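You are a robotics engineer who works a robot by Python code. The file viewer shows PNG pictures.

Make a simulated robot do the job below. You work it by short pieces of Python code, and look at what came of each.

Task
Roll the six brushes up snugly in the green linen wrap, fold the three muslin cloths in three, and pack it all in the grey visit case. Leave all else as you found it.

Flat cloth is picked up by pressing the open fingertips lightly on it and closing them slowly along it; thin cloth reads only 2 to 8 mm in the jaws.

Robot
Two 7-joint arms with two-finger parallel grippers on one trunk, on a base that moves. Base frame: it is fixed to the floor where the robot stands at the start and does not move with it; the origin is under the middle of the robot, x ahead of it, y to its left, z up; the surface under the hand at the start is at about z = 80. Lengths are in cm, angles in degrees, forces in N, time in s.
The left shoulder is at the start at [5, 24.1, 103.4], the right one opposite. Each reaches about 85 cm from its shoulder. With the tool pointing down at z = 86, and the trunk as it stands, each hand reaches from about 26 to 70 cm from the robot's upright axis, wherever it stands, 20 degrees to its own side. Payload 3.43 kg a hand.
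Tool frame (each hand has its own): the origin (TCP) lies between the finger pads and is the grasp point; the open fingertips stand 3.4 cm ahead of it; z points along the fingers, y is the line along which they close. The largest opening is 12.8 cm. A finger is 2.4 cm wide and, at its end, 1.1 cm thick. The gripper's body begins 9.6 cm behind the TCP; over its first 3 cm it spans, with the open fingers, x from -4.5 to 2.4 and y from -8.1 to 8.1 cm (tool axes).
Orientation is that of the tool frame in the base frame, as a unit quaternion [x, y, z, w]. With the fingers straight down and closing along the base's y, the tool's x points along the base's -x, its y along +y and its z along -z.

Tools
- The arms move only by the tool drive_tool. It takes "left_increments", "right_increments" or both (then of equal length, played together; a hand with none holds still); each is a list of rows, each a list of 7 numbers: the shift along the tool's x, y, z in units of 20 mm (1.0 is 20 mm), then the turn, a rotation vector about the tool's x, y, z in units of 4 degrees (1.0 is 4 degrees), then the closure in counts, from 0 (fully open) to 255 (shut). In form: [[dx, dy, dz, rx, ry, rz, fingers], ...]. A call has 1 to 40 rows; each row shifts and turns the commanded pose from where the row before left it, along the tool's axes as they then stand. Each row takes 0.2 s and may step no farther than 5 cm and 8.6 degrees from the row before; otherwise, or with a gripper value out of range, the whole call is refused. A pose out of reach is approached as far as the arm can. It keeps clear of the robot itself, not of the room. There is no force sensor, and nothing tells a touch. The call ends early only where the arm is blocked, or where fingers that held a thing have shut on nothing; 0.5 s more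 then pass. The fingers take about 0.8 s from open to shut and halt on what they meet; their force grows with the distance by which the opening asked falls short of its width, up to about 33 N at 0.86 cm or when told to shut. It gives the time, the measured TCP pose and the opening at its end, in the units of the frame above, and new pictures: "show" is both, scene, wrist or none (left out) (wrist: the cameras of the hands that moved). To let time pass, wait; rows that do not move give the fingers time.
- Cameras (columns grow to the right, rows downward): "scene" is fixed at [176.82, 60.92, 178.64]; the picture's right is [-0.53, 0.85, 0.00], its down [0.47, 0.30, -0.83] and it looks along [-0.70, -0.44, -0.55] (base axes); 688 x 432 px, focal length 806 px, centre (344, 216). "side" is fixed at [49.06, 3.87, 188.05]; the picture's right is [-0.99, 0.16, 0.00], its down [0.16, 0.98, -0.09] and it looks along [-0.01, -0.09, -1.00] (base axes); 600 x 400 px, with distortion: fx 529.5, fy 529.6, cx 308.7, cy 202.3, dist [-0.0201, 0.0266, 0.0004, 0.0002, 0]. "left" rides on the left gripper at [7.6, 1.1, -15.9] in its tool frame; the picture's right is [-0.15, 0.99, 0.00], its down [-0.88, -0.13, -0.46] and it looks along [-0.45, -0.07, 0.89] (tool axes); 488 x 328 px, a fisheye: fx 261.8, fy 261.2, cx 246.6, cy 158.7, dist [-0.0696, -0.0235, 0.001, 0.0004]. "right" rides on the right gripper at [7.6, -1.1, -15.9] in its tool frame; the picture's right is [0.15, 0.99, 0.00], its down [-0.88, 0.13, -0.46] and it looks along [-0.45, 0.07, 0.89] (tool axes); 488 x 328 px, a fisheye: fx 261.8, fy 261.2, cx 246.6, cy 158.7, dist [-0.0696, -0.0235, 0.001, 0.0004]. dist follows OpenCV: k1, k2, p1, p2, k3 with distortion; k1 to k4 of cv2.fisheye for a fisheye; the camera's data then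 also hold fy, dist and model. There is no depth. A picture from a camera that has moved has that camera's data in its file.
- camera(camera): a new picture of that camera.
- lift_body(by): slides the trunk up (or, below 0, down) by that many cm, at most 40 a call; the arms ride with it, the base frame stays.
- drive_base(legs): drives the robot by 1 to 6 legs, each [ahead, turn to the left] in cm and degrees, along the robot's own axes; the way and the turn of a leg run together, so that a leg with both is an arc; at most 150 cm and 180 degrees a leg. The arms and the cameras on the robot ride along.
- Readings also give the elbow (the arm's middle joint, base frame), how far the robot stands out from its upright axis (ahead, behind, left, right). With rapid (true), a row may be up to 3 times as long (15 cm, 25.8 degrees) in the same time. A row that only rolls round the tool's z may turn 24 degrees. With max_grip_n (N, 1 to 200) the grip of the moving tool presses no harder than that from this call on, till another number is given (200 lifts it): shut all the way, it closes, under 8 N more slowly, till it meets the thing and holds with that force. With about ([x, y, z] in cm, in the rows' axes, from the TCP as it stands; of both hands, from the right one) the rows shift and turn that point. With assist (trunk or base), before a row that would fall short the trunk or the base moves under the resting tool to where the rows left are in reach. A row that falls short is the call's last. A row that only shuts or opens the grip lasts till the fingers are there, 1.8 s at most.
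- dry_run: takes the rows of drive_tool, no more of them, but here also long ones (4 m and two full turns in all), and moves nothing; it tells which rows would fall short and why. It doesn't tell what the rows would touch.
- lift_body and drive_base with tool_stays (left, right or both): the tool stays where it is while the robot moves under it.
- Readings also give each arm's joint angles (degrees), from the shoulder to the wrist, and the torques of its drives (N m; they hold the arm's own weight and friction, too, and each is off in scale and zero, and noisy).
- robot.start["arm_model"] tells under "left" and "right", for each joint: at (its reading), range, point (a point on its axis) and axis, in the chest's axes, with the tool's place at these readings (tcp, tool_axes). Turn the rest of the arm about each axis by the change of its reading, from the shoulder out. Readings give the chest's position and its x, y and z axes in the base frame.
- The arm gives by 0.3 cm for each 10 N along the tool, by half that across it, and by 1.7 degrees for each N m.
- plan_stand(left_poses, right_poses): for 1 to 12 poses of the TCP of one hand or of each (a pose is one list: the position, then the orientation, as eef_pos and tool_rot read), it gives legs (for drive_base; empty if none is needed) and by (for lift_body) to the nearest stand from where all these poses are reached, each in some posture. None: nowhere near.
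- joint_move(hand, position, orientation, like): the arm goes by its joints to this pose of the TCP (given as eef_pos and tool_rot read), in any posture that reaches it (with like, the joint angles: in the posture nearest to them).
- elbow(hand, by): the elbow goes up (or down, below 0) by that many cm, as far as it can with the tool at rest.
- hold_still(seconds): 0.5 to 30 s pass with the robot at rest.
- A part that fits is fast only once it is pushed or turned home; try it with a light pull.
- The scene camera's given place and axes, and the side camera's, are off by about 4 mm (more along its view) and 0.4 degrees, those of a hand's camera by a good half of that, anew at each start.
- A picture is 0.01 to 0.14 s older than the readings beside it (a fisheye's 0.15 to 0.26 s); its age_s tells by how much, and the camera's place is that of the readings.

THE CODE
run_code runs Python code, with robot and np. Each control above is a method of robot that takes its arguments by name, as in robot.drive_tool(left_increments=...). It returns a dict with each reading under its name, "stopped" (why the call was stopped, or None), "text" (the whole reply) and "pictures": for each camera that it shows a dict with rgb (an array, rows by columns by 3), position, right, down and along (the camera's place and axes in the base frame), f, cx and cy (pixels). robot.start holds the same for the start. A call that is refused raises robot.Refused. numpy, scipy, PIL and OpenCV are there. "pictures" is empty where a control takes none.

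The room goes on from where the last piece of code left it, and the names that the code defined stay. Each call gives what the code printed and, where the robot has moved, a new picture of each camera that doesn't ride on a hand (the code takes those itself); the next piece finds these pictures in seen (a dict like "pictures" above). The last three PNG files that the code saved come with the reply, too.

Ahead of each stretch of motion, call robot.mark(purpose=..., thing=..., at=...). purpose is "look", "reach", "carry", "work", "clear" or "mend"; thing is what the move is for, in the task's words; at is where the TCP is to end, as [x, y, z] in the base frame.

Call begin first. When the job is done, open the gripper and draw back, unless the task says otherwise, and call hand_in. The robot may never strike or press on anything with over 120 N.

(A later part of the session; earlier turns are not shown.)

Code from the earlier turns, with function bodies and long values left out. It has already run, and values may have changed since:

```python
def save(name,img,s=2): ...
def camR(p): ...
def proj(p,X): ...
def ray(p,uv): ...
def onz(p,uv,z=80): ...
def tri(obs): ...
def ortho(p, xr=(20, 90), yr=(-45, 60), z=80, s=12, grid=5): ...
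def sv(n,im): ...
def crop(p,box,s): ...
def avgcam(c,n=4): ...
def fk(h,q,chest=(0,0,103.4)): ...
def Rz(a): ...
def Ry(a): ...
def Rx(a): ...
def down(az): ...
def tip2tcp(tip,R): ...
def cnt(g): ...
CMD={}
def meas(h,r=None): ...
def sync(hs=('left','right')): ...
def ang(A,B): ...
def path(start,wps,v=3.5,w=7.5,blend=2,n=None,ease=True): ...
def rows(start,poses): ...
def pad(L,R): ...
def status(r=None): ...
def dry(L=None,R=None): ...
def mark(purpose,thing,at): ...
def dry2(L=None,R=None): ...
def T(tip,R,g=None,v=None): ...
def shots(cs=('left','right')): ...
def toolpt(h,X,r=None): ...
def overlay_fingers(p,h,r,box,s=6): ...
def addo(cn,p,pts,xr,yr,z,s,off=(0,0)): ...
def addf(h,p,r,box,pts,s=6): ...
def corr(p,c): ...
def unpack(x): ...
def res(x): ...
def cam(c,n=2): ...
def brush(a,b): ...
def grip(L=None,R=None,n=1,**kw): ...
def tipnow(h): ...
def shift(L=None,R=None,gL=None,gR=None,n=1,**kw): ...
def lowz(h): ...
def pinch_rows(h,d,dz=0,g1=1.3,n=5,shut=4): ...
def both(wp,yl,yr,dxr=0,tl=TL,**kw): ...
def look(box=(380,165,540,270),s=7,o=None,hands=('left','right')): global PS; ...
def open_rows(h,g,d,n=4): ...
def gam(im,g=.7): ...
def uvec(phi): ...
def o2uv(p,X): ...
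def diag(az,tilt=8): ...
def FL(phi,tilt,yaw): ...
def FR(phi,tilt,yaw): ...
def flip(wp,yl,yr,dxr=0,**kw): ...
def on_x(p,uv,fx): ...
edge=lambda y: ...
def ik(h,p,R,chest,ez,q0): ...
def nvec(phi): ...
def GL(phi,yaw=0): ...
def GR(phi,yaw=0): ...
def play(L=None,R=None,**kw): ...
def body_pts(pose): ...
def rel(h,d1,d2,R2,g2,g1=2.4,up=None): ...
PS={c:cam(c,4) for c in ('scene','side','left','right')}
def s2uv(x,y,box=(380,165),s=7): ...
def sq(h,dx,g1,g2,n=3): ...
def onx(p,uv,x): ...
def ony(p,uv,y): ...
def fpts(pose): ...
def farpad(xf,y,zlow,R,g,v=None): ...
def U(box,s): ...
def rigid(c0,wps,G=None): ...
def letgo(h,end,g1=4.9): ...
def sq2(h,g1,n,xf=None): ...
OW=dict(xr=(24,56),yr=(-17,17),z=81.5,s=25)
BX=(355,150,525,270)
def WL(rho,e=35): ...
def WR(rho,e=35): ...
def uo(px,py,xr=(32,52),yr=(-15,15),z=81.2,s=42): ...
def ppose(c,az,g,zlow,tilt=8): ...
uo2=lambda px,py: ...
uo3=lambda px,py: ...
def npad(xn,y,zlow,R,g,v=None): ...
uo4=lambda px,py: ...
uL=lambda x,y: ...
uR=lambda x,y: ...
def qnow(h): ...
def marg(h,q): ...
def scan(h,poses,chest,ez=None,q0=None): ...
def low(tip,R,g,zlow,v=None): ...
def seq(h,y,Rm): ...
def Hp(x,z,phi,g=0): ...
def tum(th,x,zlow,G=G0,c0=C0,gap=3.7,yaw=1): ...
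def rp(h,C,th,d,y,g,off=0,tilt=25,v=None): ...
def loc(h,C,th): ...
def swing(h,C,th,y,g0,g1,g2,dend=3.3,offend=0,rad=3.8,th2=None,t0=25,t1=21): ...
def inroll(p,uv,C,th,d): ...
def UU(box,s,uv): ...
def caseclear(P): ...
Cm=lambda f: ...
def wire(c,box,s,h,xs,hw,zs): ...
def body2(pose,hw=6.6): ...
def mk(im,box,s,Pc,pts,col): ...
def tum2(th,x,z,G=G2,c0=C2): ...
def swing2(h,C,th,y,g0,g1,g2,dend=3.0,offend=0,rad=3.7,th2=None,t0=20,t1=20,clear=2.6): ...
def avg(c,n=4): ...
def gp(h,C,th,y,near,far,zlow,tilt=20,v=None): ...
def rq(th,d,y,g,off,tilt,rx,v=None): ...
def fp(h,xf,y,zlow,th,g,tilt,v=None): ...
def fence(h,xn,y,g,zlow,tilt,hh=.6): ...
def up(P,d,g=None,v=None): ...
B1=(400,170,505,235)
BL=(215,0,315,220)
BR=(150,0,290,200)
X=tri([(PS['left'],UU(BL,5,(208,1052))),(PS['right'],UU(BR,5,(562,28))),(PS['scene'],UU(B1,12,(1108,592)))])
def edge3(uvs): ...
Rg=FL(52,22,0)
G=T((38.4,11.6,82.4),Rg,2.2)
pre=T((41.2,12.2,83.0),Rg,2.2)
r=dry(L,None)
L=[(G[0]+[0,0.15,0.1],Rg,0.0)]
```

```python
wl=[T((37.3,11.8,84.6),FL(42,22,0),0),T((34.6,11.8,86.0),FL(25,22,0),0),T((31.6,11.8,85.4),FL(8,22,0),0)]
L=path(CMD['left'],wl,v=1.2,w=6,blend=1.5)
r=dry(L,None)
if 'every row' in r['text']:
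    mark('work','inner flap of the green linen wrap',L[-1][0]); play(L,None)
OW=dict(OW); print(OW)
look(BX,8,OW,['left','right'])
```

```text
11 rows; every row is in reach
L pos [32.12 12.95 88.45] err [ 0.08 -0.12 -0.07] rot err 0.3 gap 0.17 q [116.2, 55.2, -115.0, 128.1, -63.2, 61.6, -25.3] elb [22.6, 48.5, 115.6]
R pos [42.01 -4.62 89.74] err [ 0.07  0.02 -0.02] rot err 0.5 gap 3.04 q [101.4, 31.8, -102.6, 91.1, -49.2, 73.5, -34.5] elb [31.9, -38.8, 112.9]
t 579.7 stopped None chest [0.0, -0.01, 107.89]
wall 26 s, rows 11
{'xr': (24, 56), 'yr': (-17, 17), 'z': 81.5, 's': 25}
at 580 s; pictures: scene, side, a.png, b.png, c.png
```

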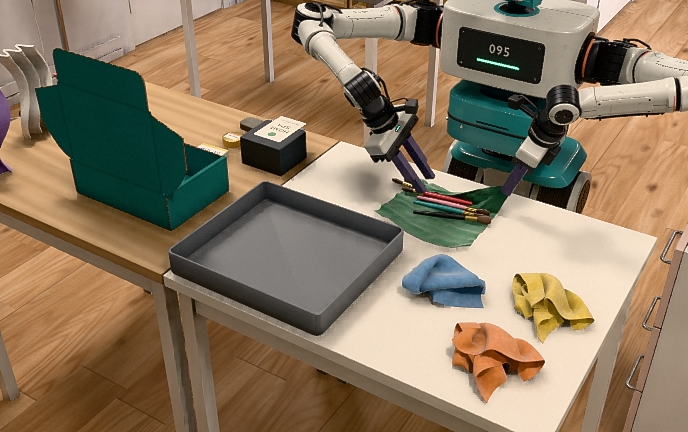

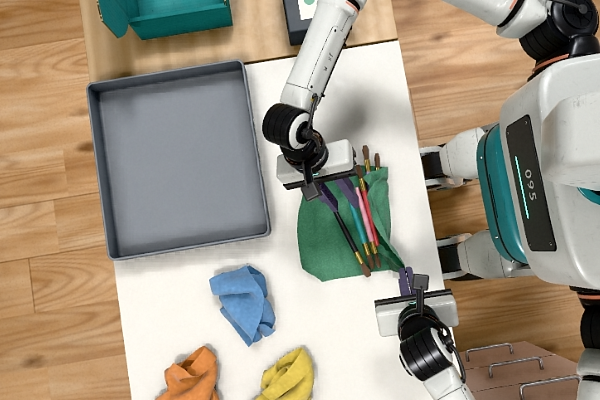

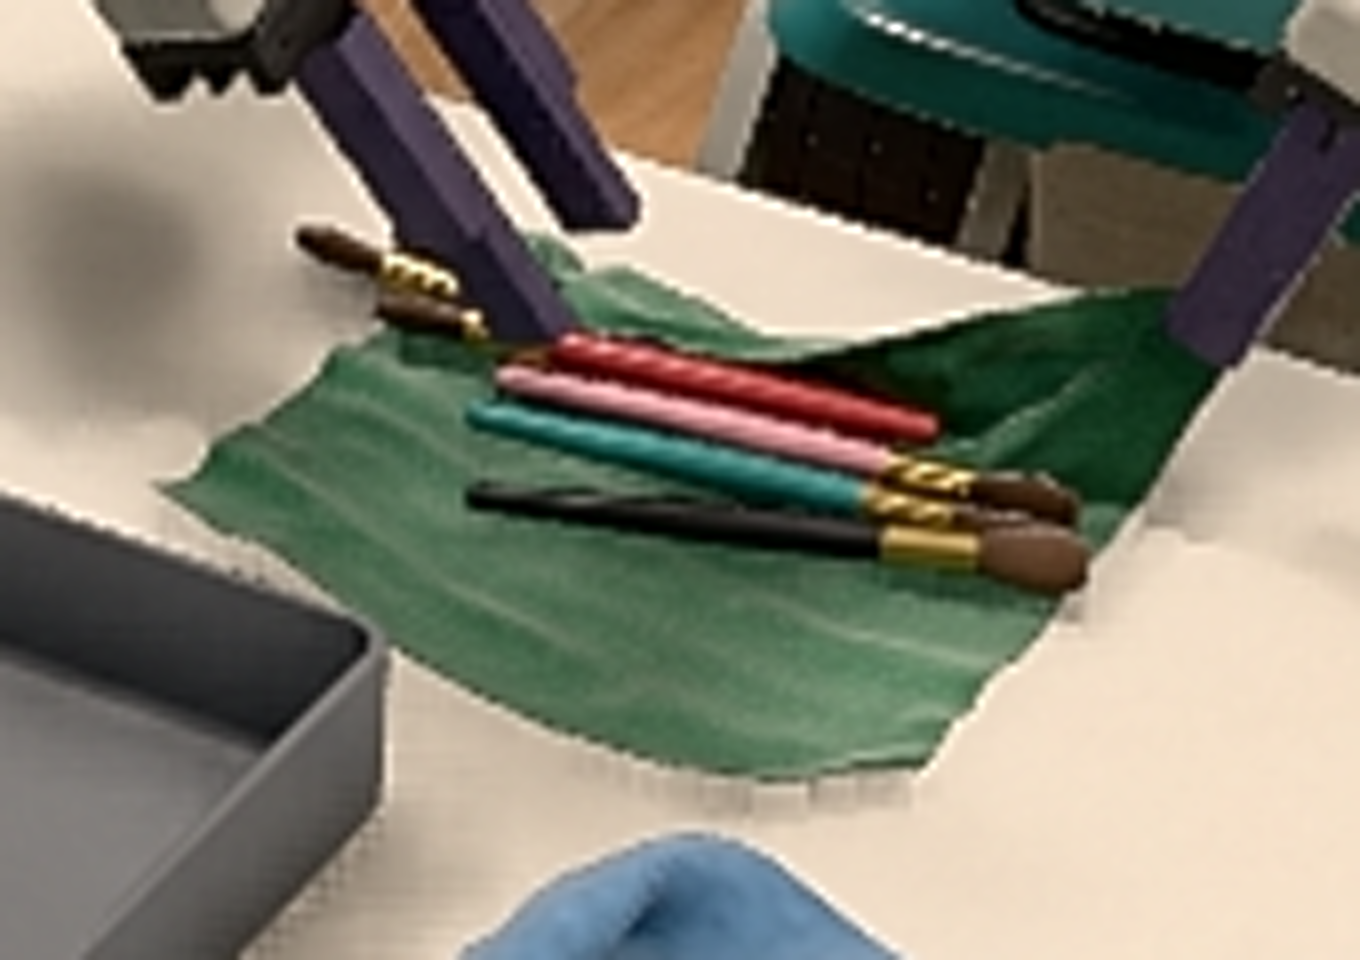

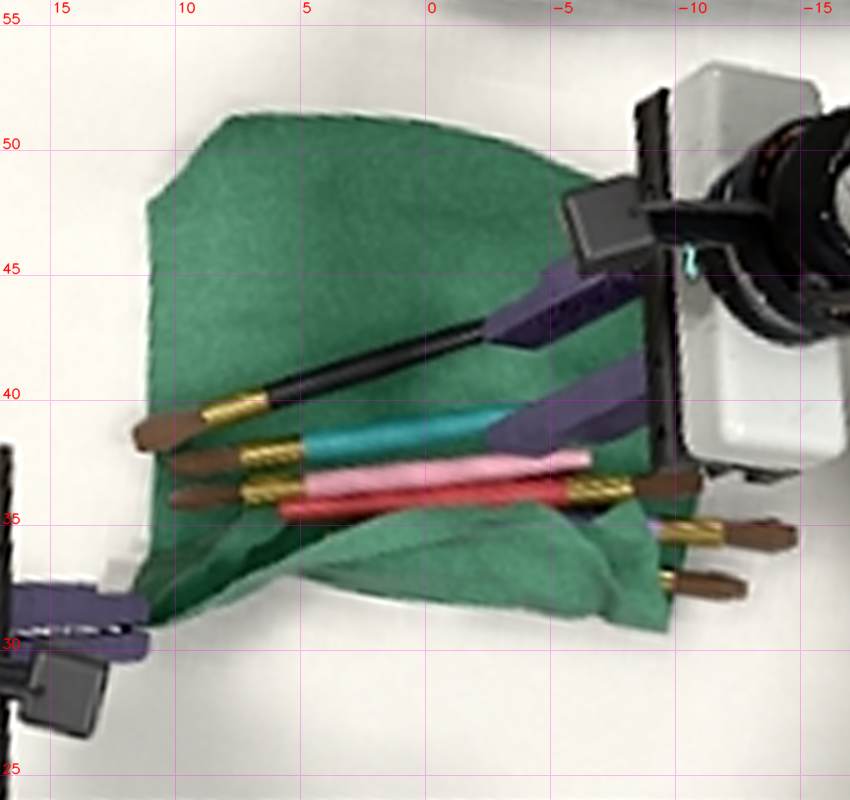

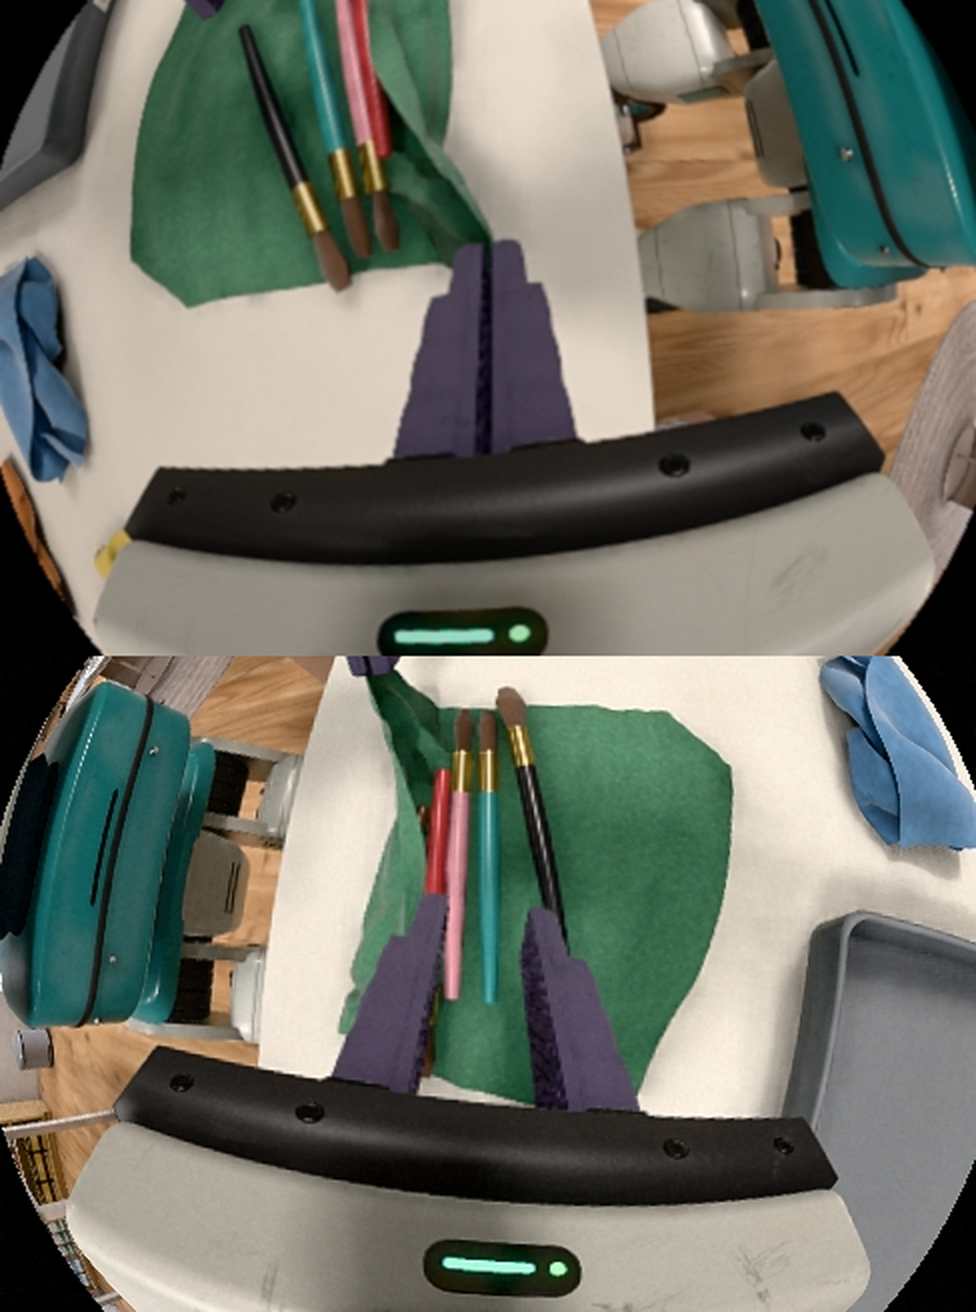

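```python
PS['scene']=avg('scene',4); PS['side']=avg('side',4)
B1=(405,170,515,235)
sv('a.png',gam(crop(PS['scene'],B1,12),0.6))
def sidept(x,y,z0,z):
    "a point seen in the ortho (plane z0) moved along the side camera's ray to height z"
    o=np.array(PS['side']['position']); p=np.array([x,y,z0]); return o+(p-o)*(z-o[2])/(z0-o[2])
im=gam(crop(PS['scene'],B1,12),0.6).copy()
for z,col in ((82,(255,0,0)),(83,(255,255,0)),(84,(0,0,255))):
    mk(im,np.array(B1),12,PS['scene'],[sidept(x,y,81.5,z) for x,y in [(31.8,9),(33.2,5.3),(34.7,2.7),(35.7,0),(35.9,-2.2),(35.9,-4.5)]],col)
sv('a.png',im)
sv('b.png',ortho(PS['side'],xr=(27,45),yr=(-16,14),z=81.0,s=40))
sv('c.png',gam(crop(cam('left'),(140,0,260,150),7),0.7))
```

```text
at 580 s; pictures: a.png, b.png, c.png
```

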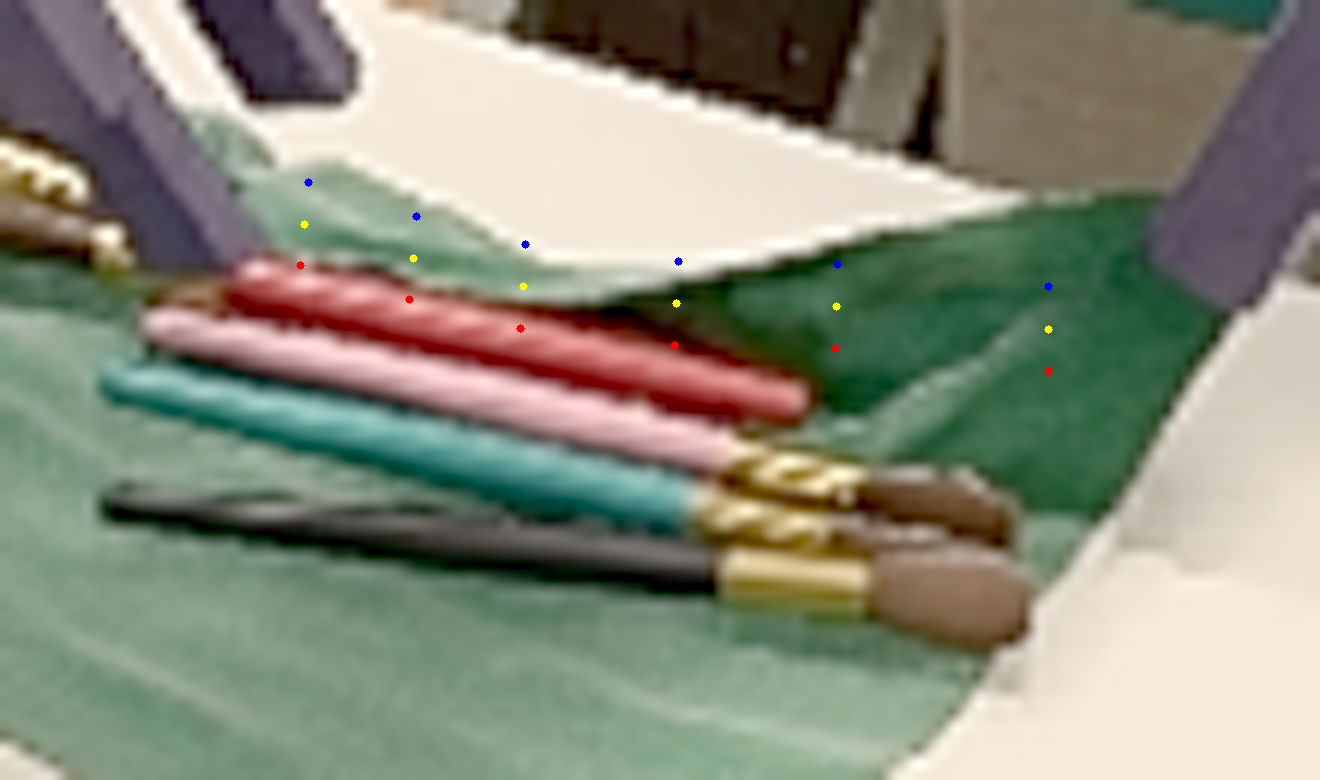

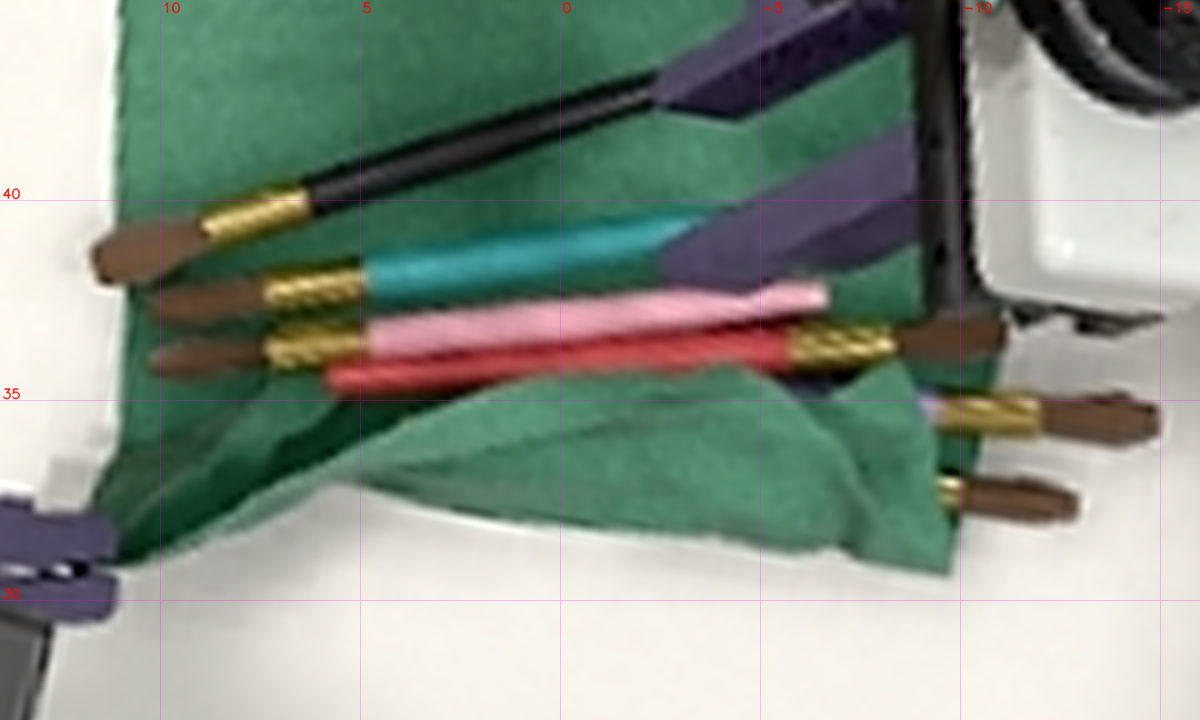

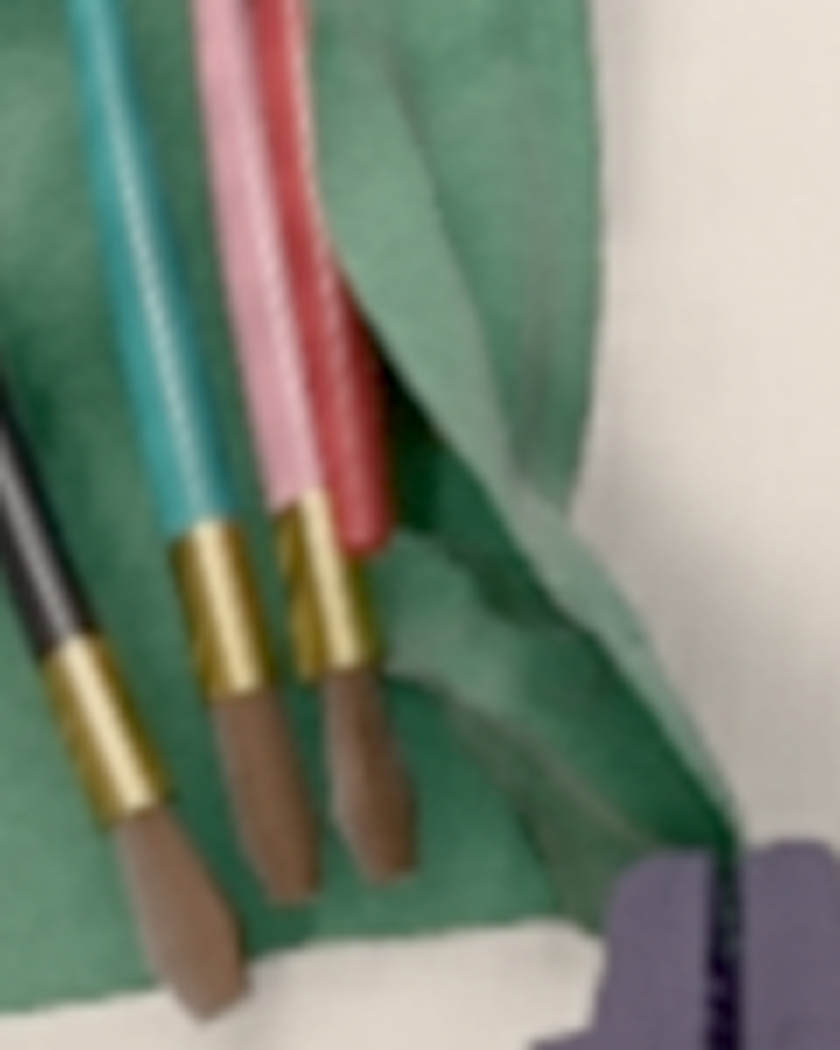

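```python
for uv in [(150,485),(215,450),(330,350),(260,545),(340,600),(400,660)]:
    print(uv, onz(PS['scene'],UU(BX,8,uv),80.2).round(2))
wl=[T((29.6,11.8,83.6),FL(2,20,0),0),T((28.6,11.8,81.3),FL(0,18,0),0)]
L=path(CMD['left'],wl,v=1.0,w=6,blend=1.5)
wr=[fp('right',45.8,-8.3,82.3,8,0,20,2.0),fp('right',45.8,-8.3,79.9,8,0,20,0.9)]
Rr=path(CMD['right'],wr,blend=1.5)
q=fpts(Rr[-1]); print(q[np.argsort(q[:,2])[:4]].round(2))
print([round(p[2],2) for p in Rr])
r=dry(L,Rr)
```

```text
(150, 485) [ 47.09 -12.54  80.2 ]
(215, 450) [ 44.57 -11.9   80.2 ]
(330, 350) [ 38.24 -11.72  80.2 ]
(260, 545) [48.06 -8.48 80.2 ]
(340, 600) [49.23 -5.33 80.2 ]
(400, 660) [50.86 -2.61 80.2 ]
[[45.69 -9.43 79.9 ]
 [44.6  -9.43 80.05]
 [44.6  -9.43 80.05]
 [43.51 -9.43 80.21]]
[np.float64(2.72), np.float64(1.97), np.float64(1.15), np.float64(0.36), np.float64(0.01), np.float64(0.0), np.float64(0.0), np.float64(0.0)]
8 rows; every row is in reach
at 580 s; pictures: scene, side
```

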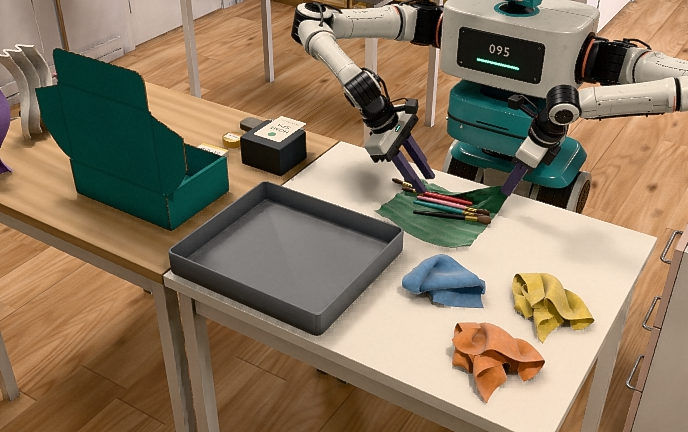

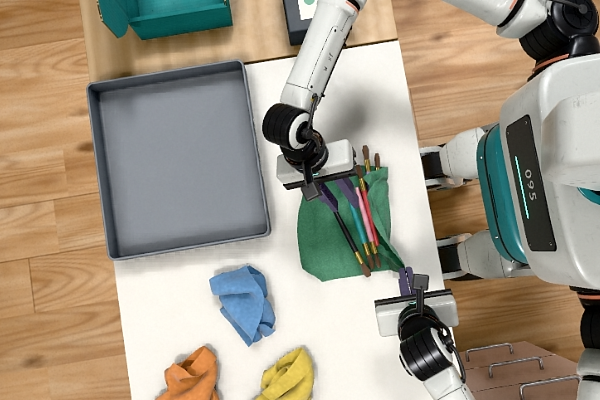

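```python
wr=[fp('right',45.8,-8.6,82.3,5,0,12,2.0),fp('right',45.8,-8.6,79.9,5,0,12,0.9)]
Rr=path(CMD['right'],wr,blend=1.5)
Rr+=path(Rr[-1],[up(Rr[-1],(4.0,-0.5,0),v=0.9)],blend=1.5)
r=dry(L,Rr)
if 'every row' in r['text']:
    mark('mend','green linen wrap',Rr[-1][0]); play(L,Rr)
look(BX,8,OW,['left','right'])
```

```text
14 rows; every row is in reach
L pos [28.64 12.72 84.38] err [ 0.04 -0.13 -0.15] rot err 0.3 gap 0.17 q [117.1, 53.6, -121.8, 141.1, -84.1, 54.2, -8.5] elb [23.1, 48.1, 115.99]
R pos [48.95 -9.76 83.68] err [-0.02  0.05  0.12] rot err 0.7 gap 0.0 q [101.4, 29.0, -109.1, 86.3, -66.6, 71.0, -38.3] elb [32.6, -37.5, 112.8]
t 583.0 stopped None chest [-0.05, 0.01, 107.9]
wall 34 s, rows 14
at 583 s; pictures: scene, side, a.png, b.png, c.png
```

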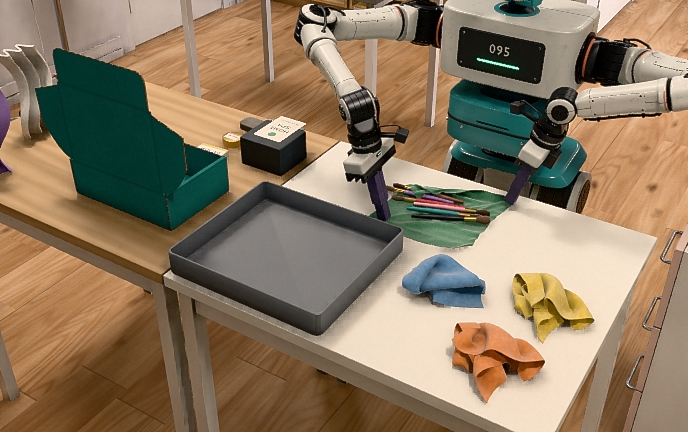

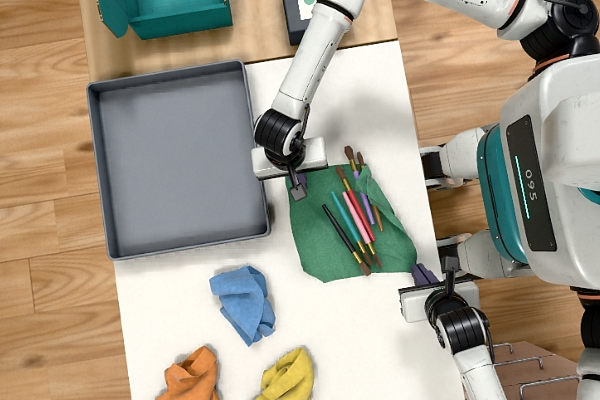

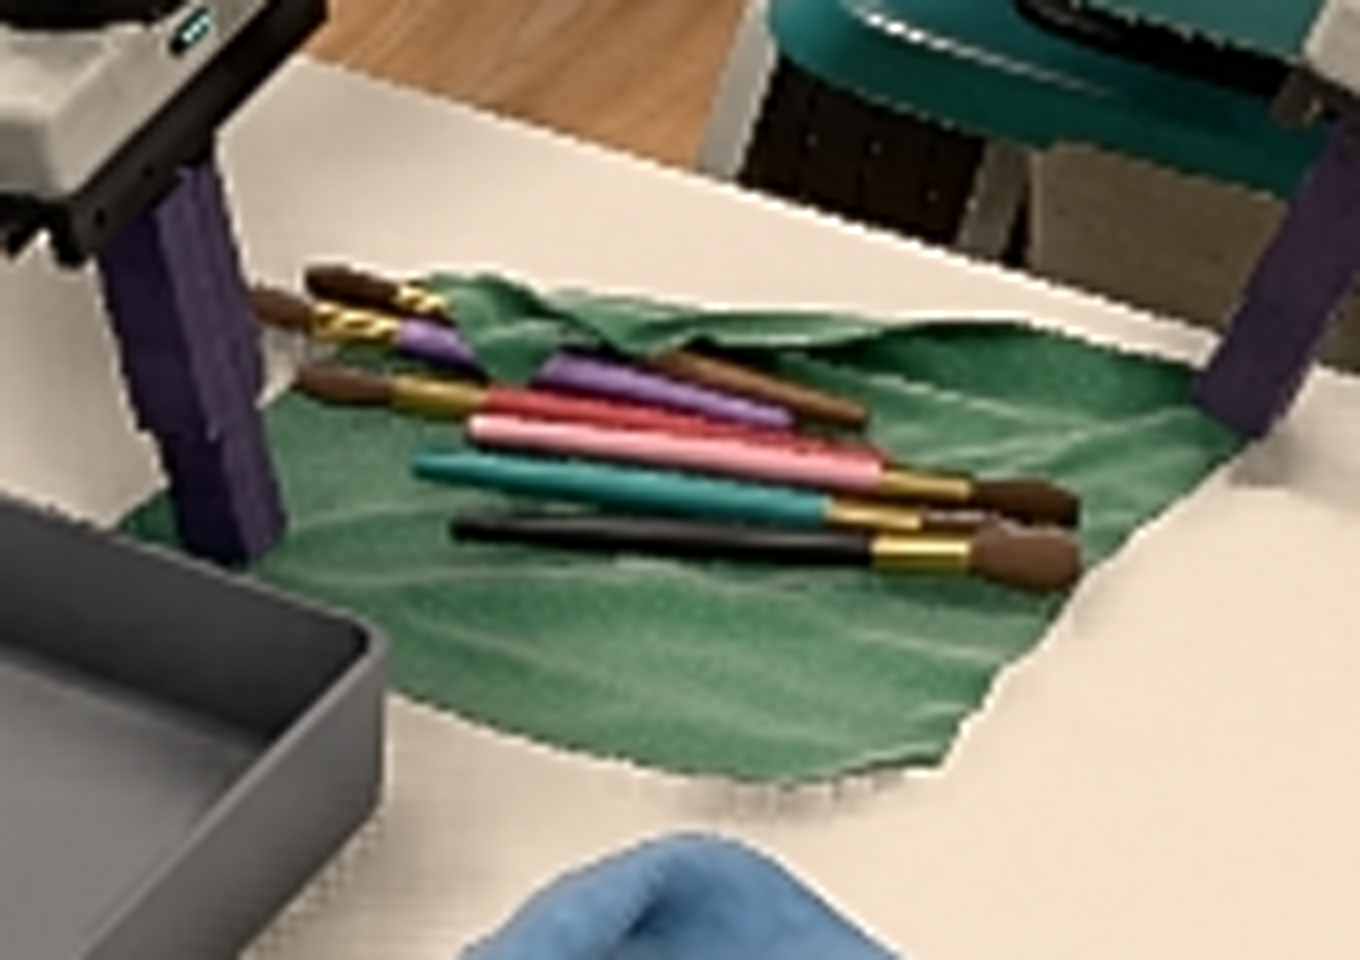

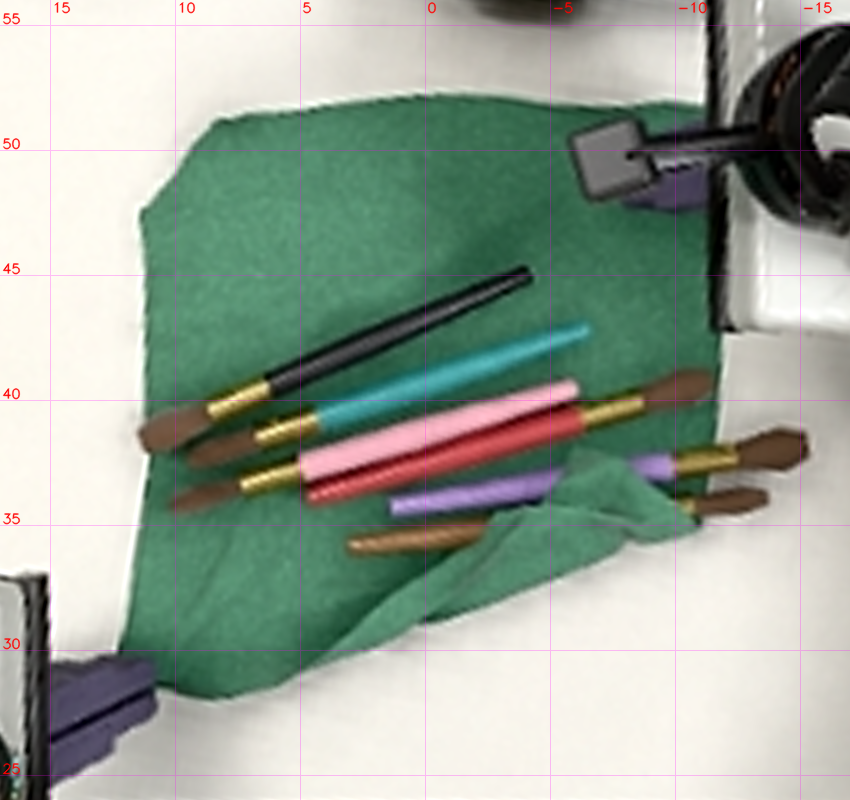

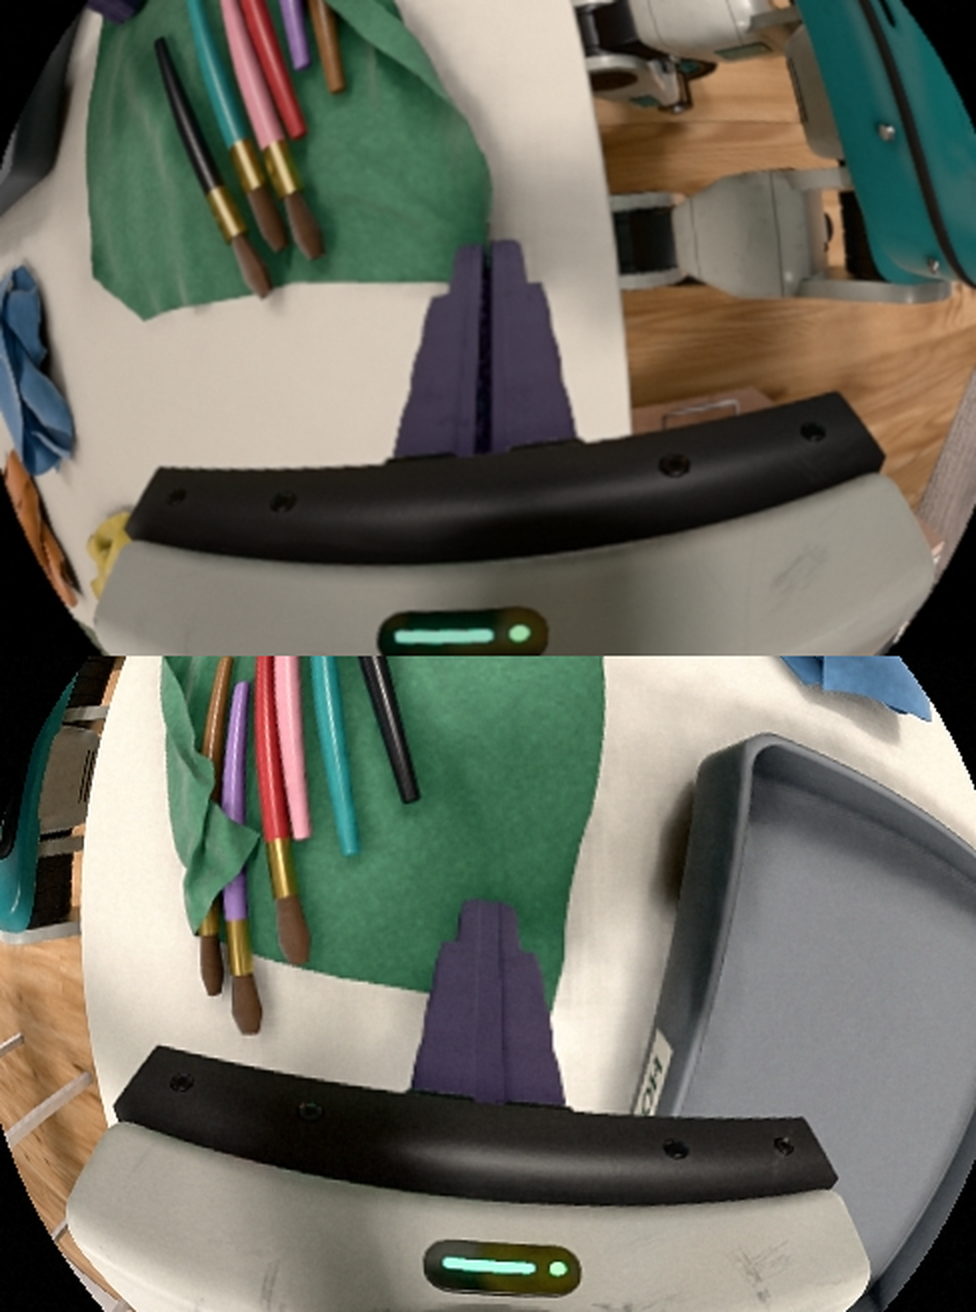

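```python
PS['side']=avg('side',5); PS['scene']=avg('scene',4)
sv('b.png',ortho(PS['side'],xr=(27,48),yr=(-17,14),z=80.9,s=40,grid=1))
sv('a.png',gam(crop(PS['scene'],(380,175,500,230),11),0.6))
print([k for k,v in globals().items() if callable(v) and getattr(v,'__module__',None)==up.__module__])
```

```text
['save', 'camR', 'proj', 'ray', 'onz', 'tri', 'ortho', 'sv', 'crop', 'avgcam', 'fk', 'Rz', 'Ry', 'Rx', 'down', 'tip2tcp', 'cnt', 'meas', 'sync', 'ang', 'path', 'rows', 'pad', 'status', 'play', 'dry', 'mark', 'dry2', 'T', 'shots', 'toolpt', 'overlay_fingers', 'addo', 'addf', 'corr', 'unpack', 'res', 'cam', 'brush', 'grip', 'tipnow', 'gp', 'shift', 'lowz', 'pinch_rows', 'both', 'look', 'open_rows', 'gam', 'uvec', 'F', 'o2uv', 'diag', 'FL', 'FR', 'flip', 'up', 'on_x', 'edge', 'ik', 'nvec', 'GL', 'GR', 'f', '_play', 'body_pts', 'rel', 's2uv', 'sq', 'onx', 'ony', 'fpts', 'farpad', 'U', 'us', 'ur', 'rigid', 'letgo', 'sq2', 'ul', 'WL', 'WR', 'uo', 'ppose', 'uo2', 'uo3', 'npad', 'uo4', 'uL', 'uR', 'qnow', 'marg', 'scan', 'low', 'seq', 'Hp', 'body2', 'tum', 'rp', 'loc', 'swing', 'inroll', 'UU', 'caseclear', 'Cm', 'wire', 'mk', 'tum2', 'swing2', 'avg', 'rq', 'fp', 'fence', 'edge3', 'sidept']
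at 583 s; pictures: b.png, a.png
```

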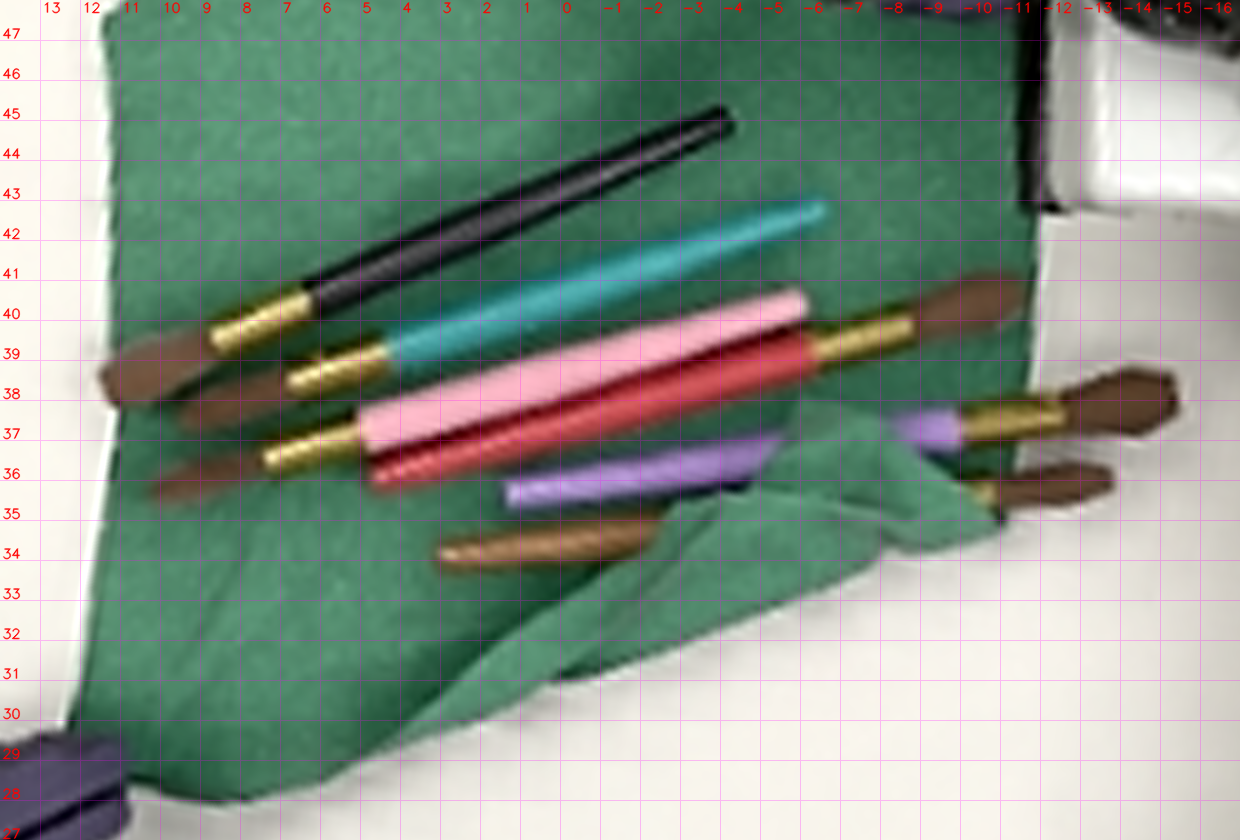

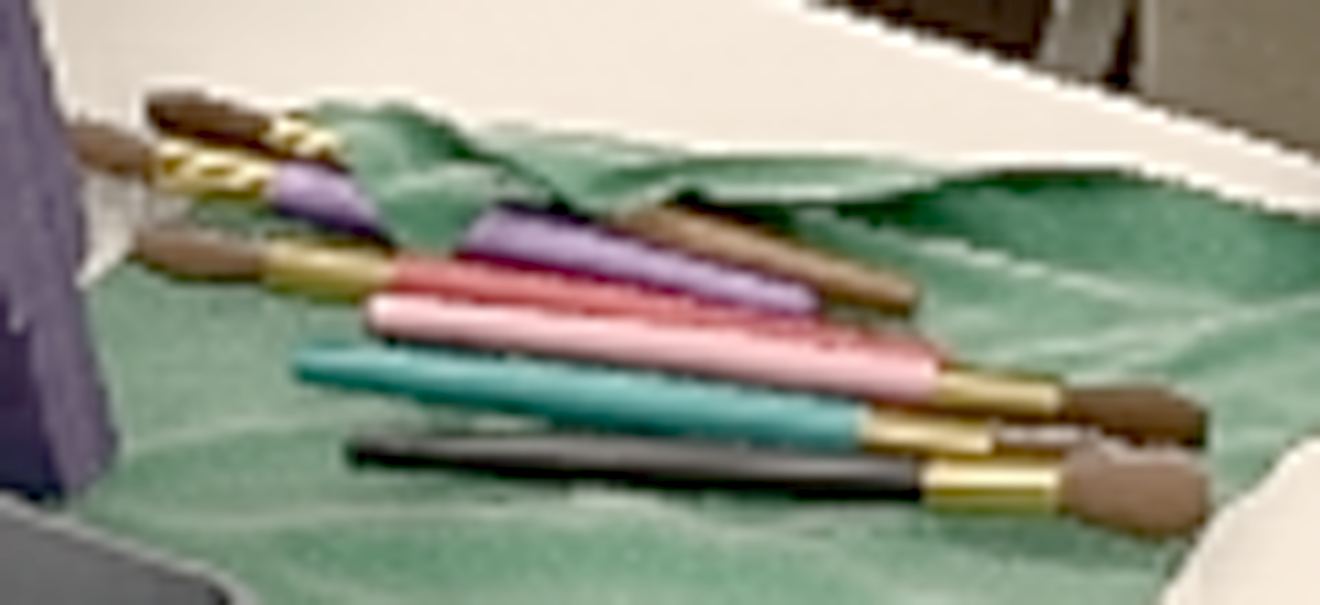

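```python
B2=(380,175,500,230)
def so(px,py,xr=(27,48),yr=(-17,14),z=80.9,s=40): return np.array([xr[1]-py/s,yr[1]-px/s,z])
def tr2(o,sc,**k):
    u=np.asarray(proj(PS['side'],so(*o,**k))).reshape(-1)[:2]
    X,e=tri([(PS['side'],u),(PS['scene'],UU(B2,11,sc))]); return X.round(2),e
for n,o,sc in [('black tip',(730,118),(352,450)),('black fer',(310,300),(922,478)),('black head',(103,385),(1208,500)),
               ('teal tip',(825,208),(297,365)),('teal fer',(388,352),(863,428)),
               ('pink tip',(805,300),(370,315)),('pink fer',(360,432),(938,378)),('pink head',(150,492),(1207,425)),
               ('red fer',(817,348),(392,275)),('red head',(1020,290),(132,245)),
               ('purple tip',(506,495),(818,298)),('purple fer',(962,427),(272,185)),
               ('brown tip',(438,556),(918,297)),('brown head',(1113,478),(146,108)),('corner',(795,397),(430,250))]:
    print(n,*tr2(o,sc))
```

```text
black tip [45.   -4.18 80.6 ] [0.1, 0.1]
black fer [40.52  6.24 81.11] [0.0, 0.0]
black head [38.41 11.4  81.24] [0.0, 0.0]
teal tip [42.75 -6.59 80.54] [0.07, 0.07]
teal fer [39.19  4.32 80.87] [0.02, 0.02]
pink tip [40.46 -6.11 80.65] [0.04, 0.04]
pink fer [37.23  5.02 81.21] [0.02, 0.02]
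pink head [35.73 10.23 81.09] [0.01, 0.01]
red fer [39.26 -6.33 80.9 ] [0.11, 0.11]
red head [ 40.72 -11.51  80.65] [0.03, 0.03]
purple tip [35.59  1.48 81.02] [0.14, 0.14]
purple fer [ 37.31 -10.06  80.79] [0.01, 0.01]
brown tip [34.06  3.1  80.77] [0.06, 0.06]
brown head [ 36.02 -13.81  80.78] [0.04, 0.04]
corner [38.1  -5.9  81.01] [0.04, 0.04]
at 583 s; pictures: none, as the robot has not moved
```

```python
def HR(yaw,tilt=0): return Rz(yaw)@FR(0,tilt,0)
def HL(yaw,tilt=0): return Rz(yaw)@FL(0,tilt,0)
u=np.array([-0.274,0.962]); h0=np.array([40.72,-11.55])
Rp=HR(16,4)
wr=[up(CMD['right'],(-0.3,-0.2,1.6),v=1.5),low(h0-2.0*u+[0.8,0],Rp,0,82.2,2.5),low(h0-1.9*u,Rp,0,80.4,1.2),low(h0-1.2*u,Rp,0,80.4,0.7),low(h0+3.1*u,Rp,0,80.42,0.9)]
Rr=path(CMD['right'],wr,blend=1.2)
print(np.array([np.r_[fpts(p).mean(0)[:2],fpts(p)[:,2].min()] for p in Rr]).round(2))
r=dry(None,Rr)
if 'every row' in r['text']:
    mark('mend','red brush',Rr[-1][0]); play(None,Rr)
OB=dict(xr=(26,48),yr=(-17,14),z=80.9,s=36,grid=1)
look(BX,8,OB,['right'])
```

```text
[[ 48.56  -9.18  80.53]
 [ 47.68  -9.76  81.53]
 [ 45.69 -11.07  81.79]
 [ 43.65 -12.42  82.02]
 [ 42.05 -13.38  81.89]
 [ 41.48 -13.4   80.92]
 [ 41.14 -13.04  80.4 ]
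 [ 40.93 -12.29  80.4 ]
 [ 40.69 -11.45  80.41]
 [ 40.45 -10.61  80.41]
 [ 40.21  -9.77  80.41]
 [ 39.97  -8.93  80.42]
 [ 39.87  -8.57  80.42]]
13 rows; every row is in reach
L pos [28.67 12.71 84.37] err [ 0.07 -0.14 -0.16] rot err 0.3 gap 0.17 q [117.2, 53.6, -121.8, 141.1, -84.1, 54.2, -8.5] elb [23.0, 48.1, 116.0]
R pos [39.89 -8.81 83.88] err [-0.05 -0.01 -0.02] rot err 0.6 gap 0.0 q [107.8, 29.8, -111.5, 110.3, -76.6, 70.0, -31.0] elb [31.7, -37.9, 115.7]
t 586.1 stopped None chest [0.0, 0.0, 107.89]
wall 30 s, rows 13
at 586 s; pictures: scene, side, a.png, b.png, c.png
```

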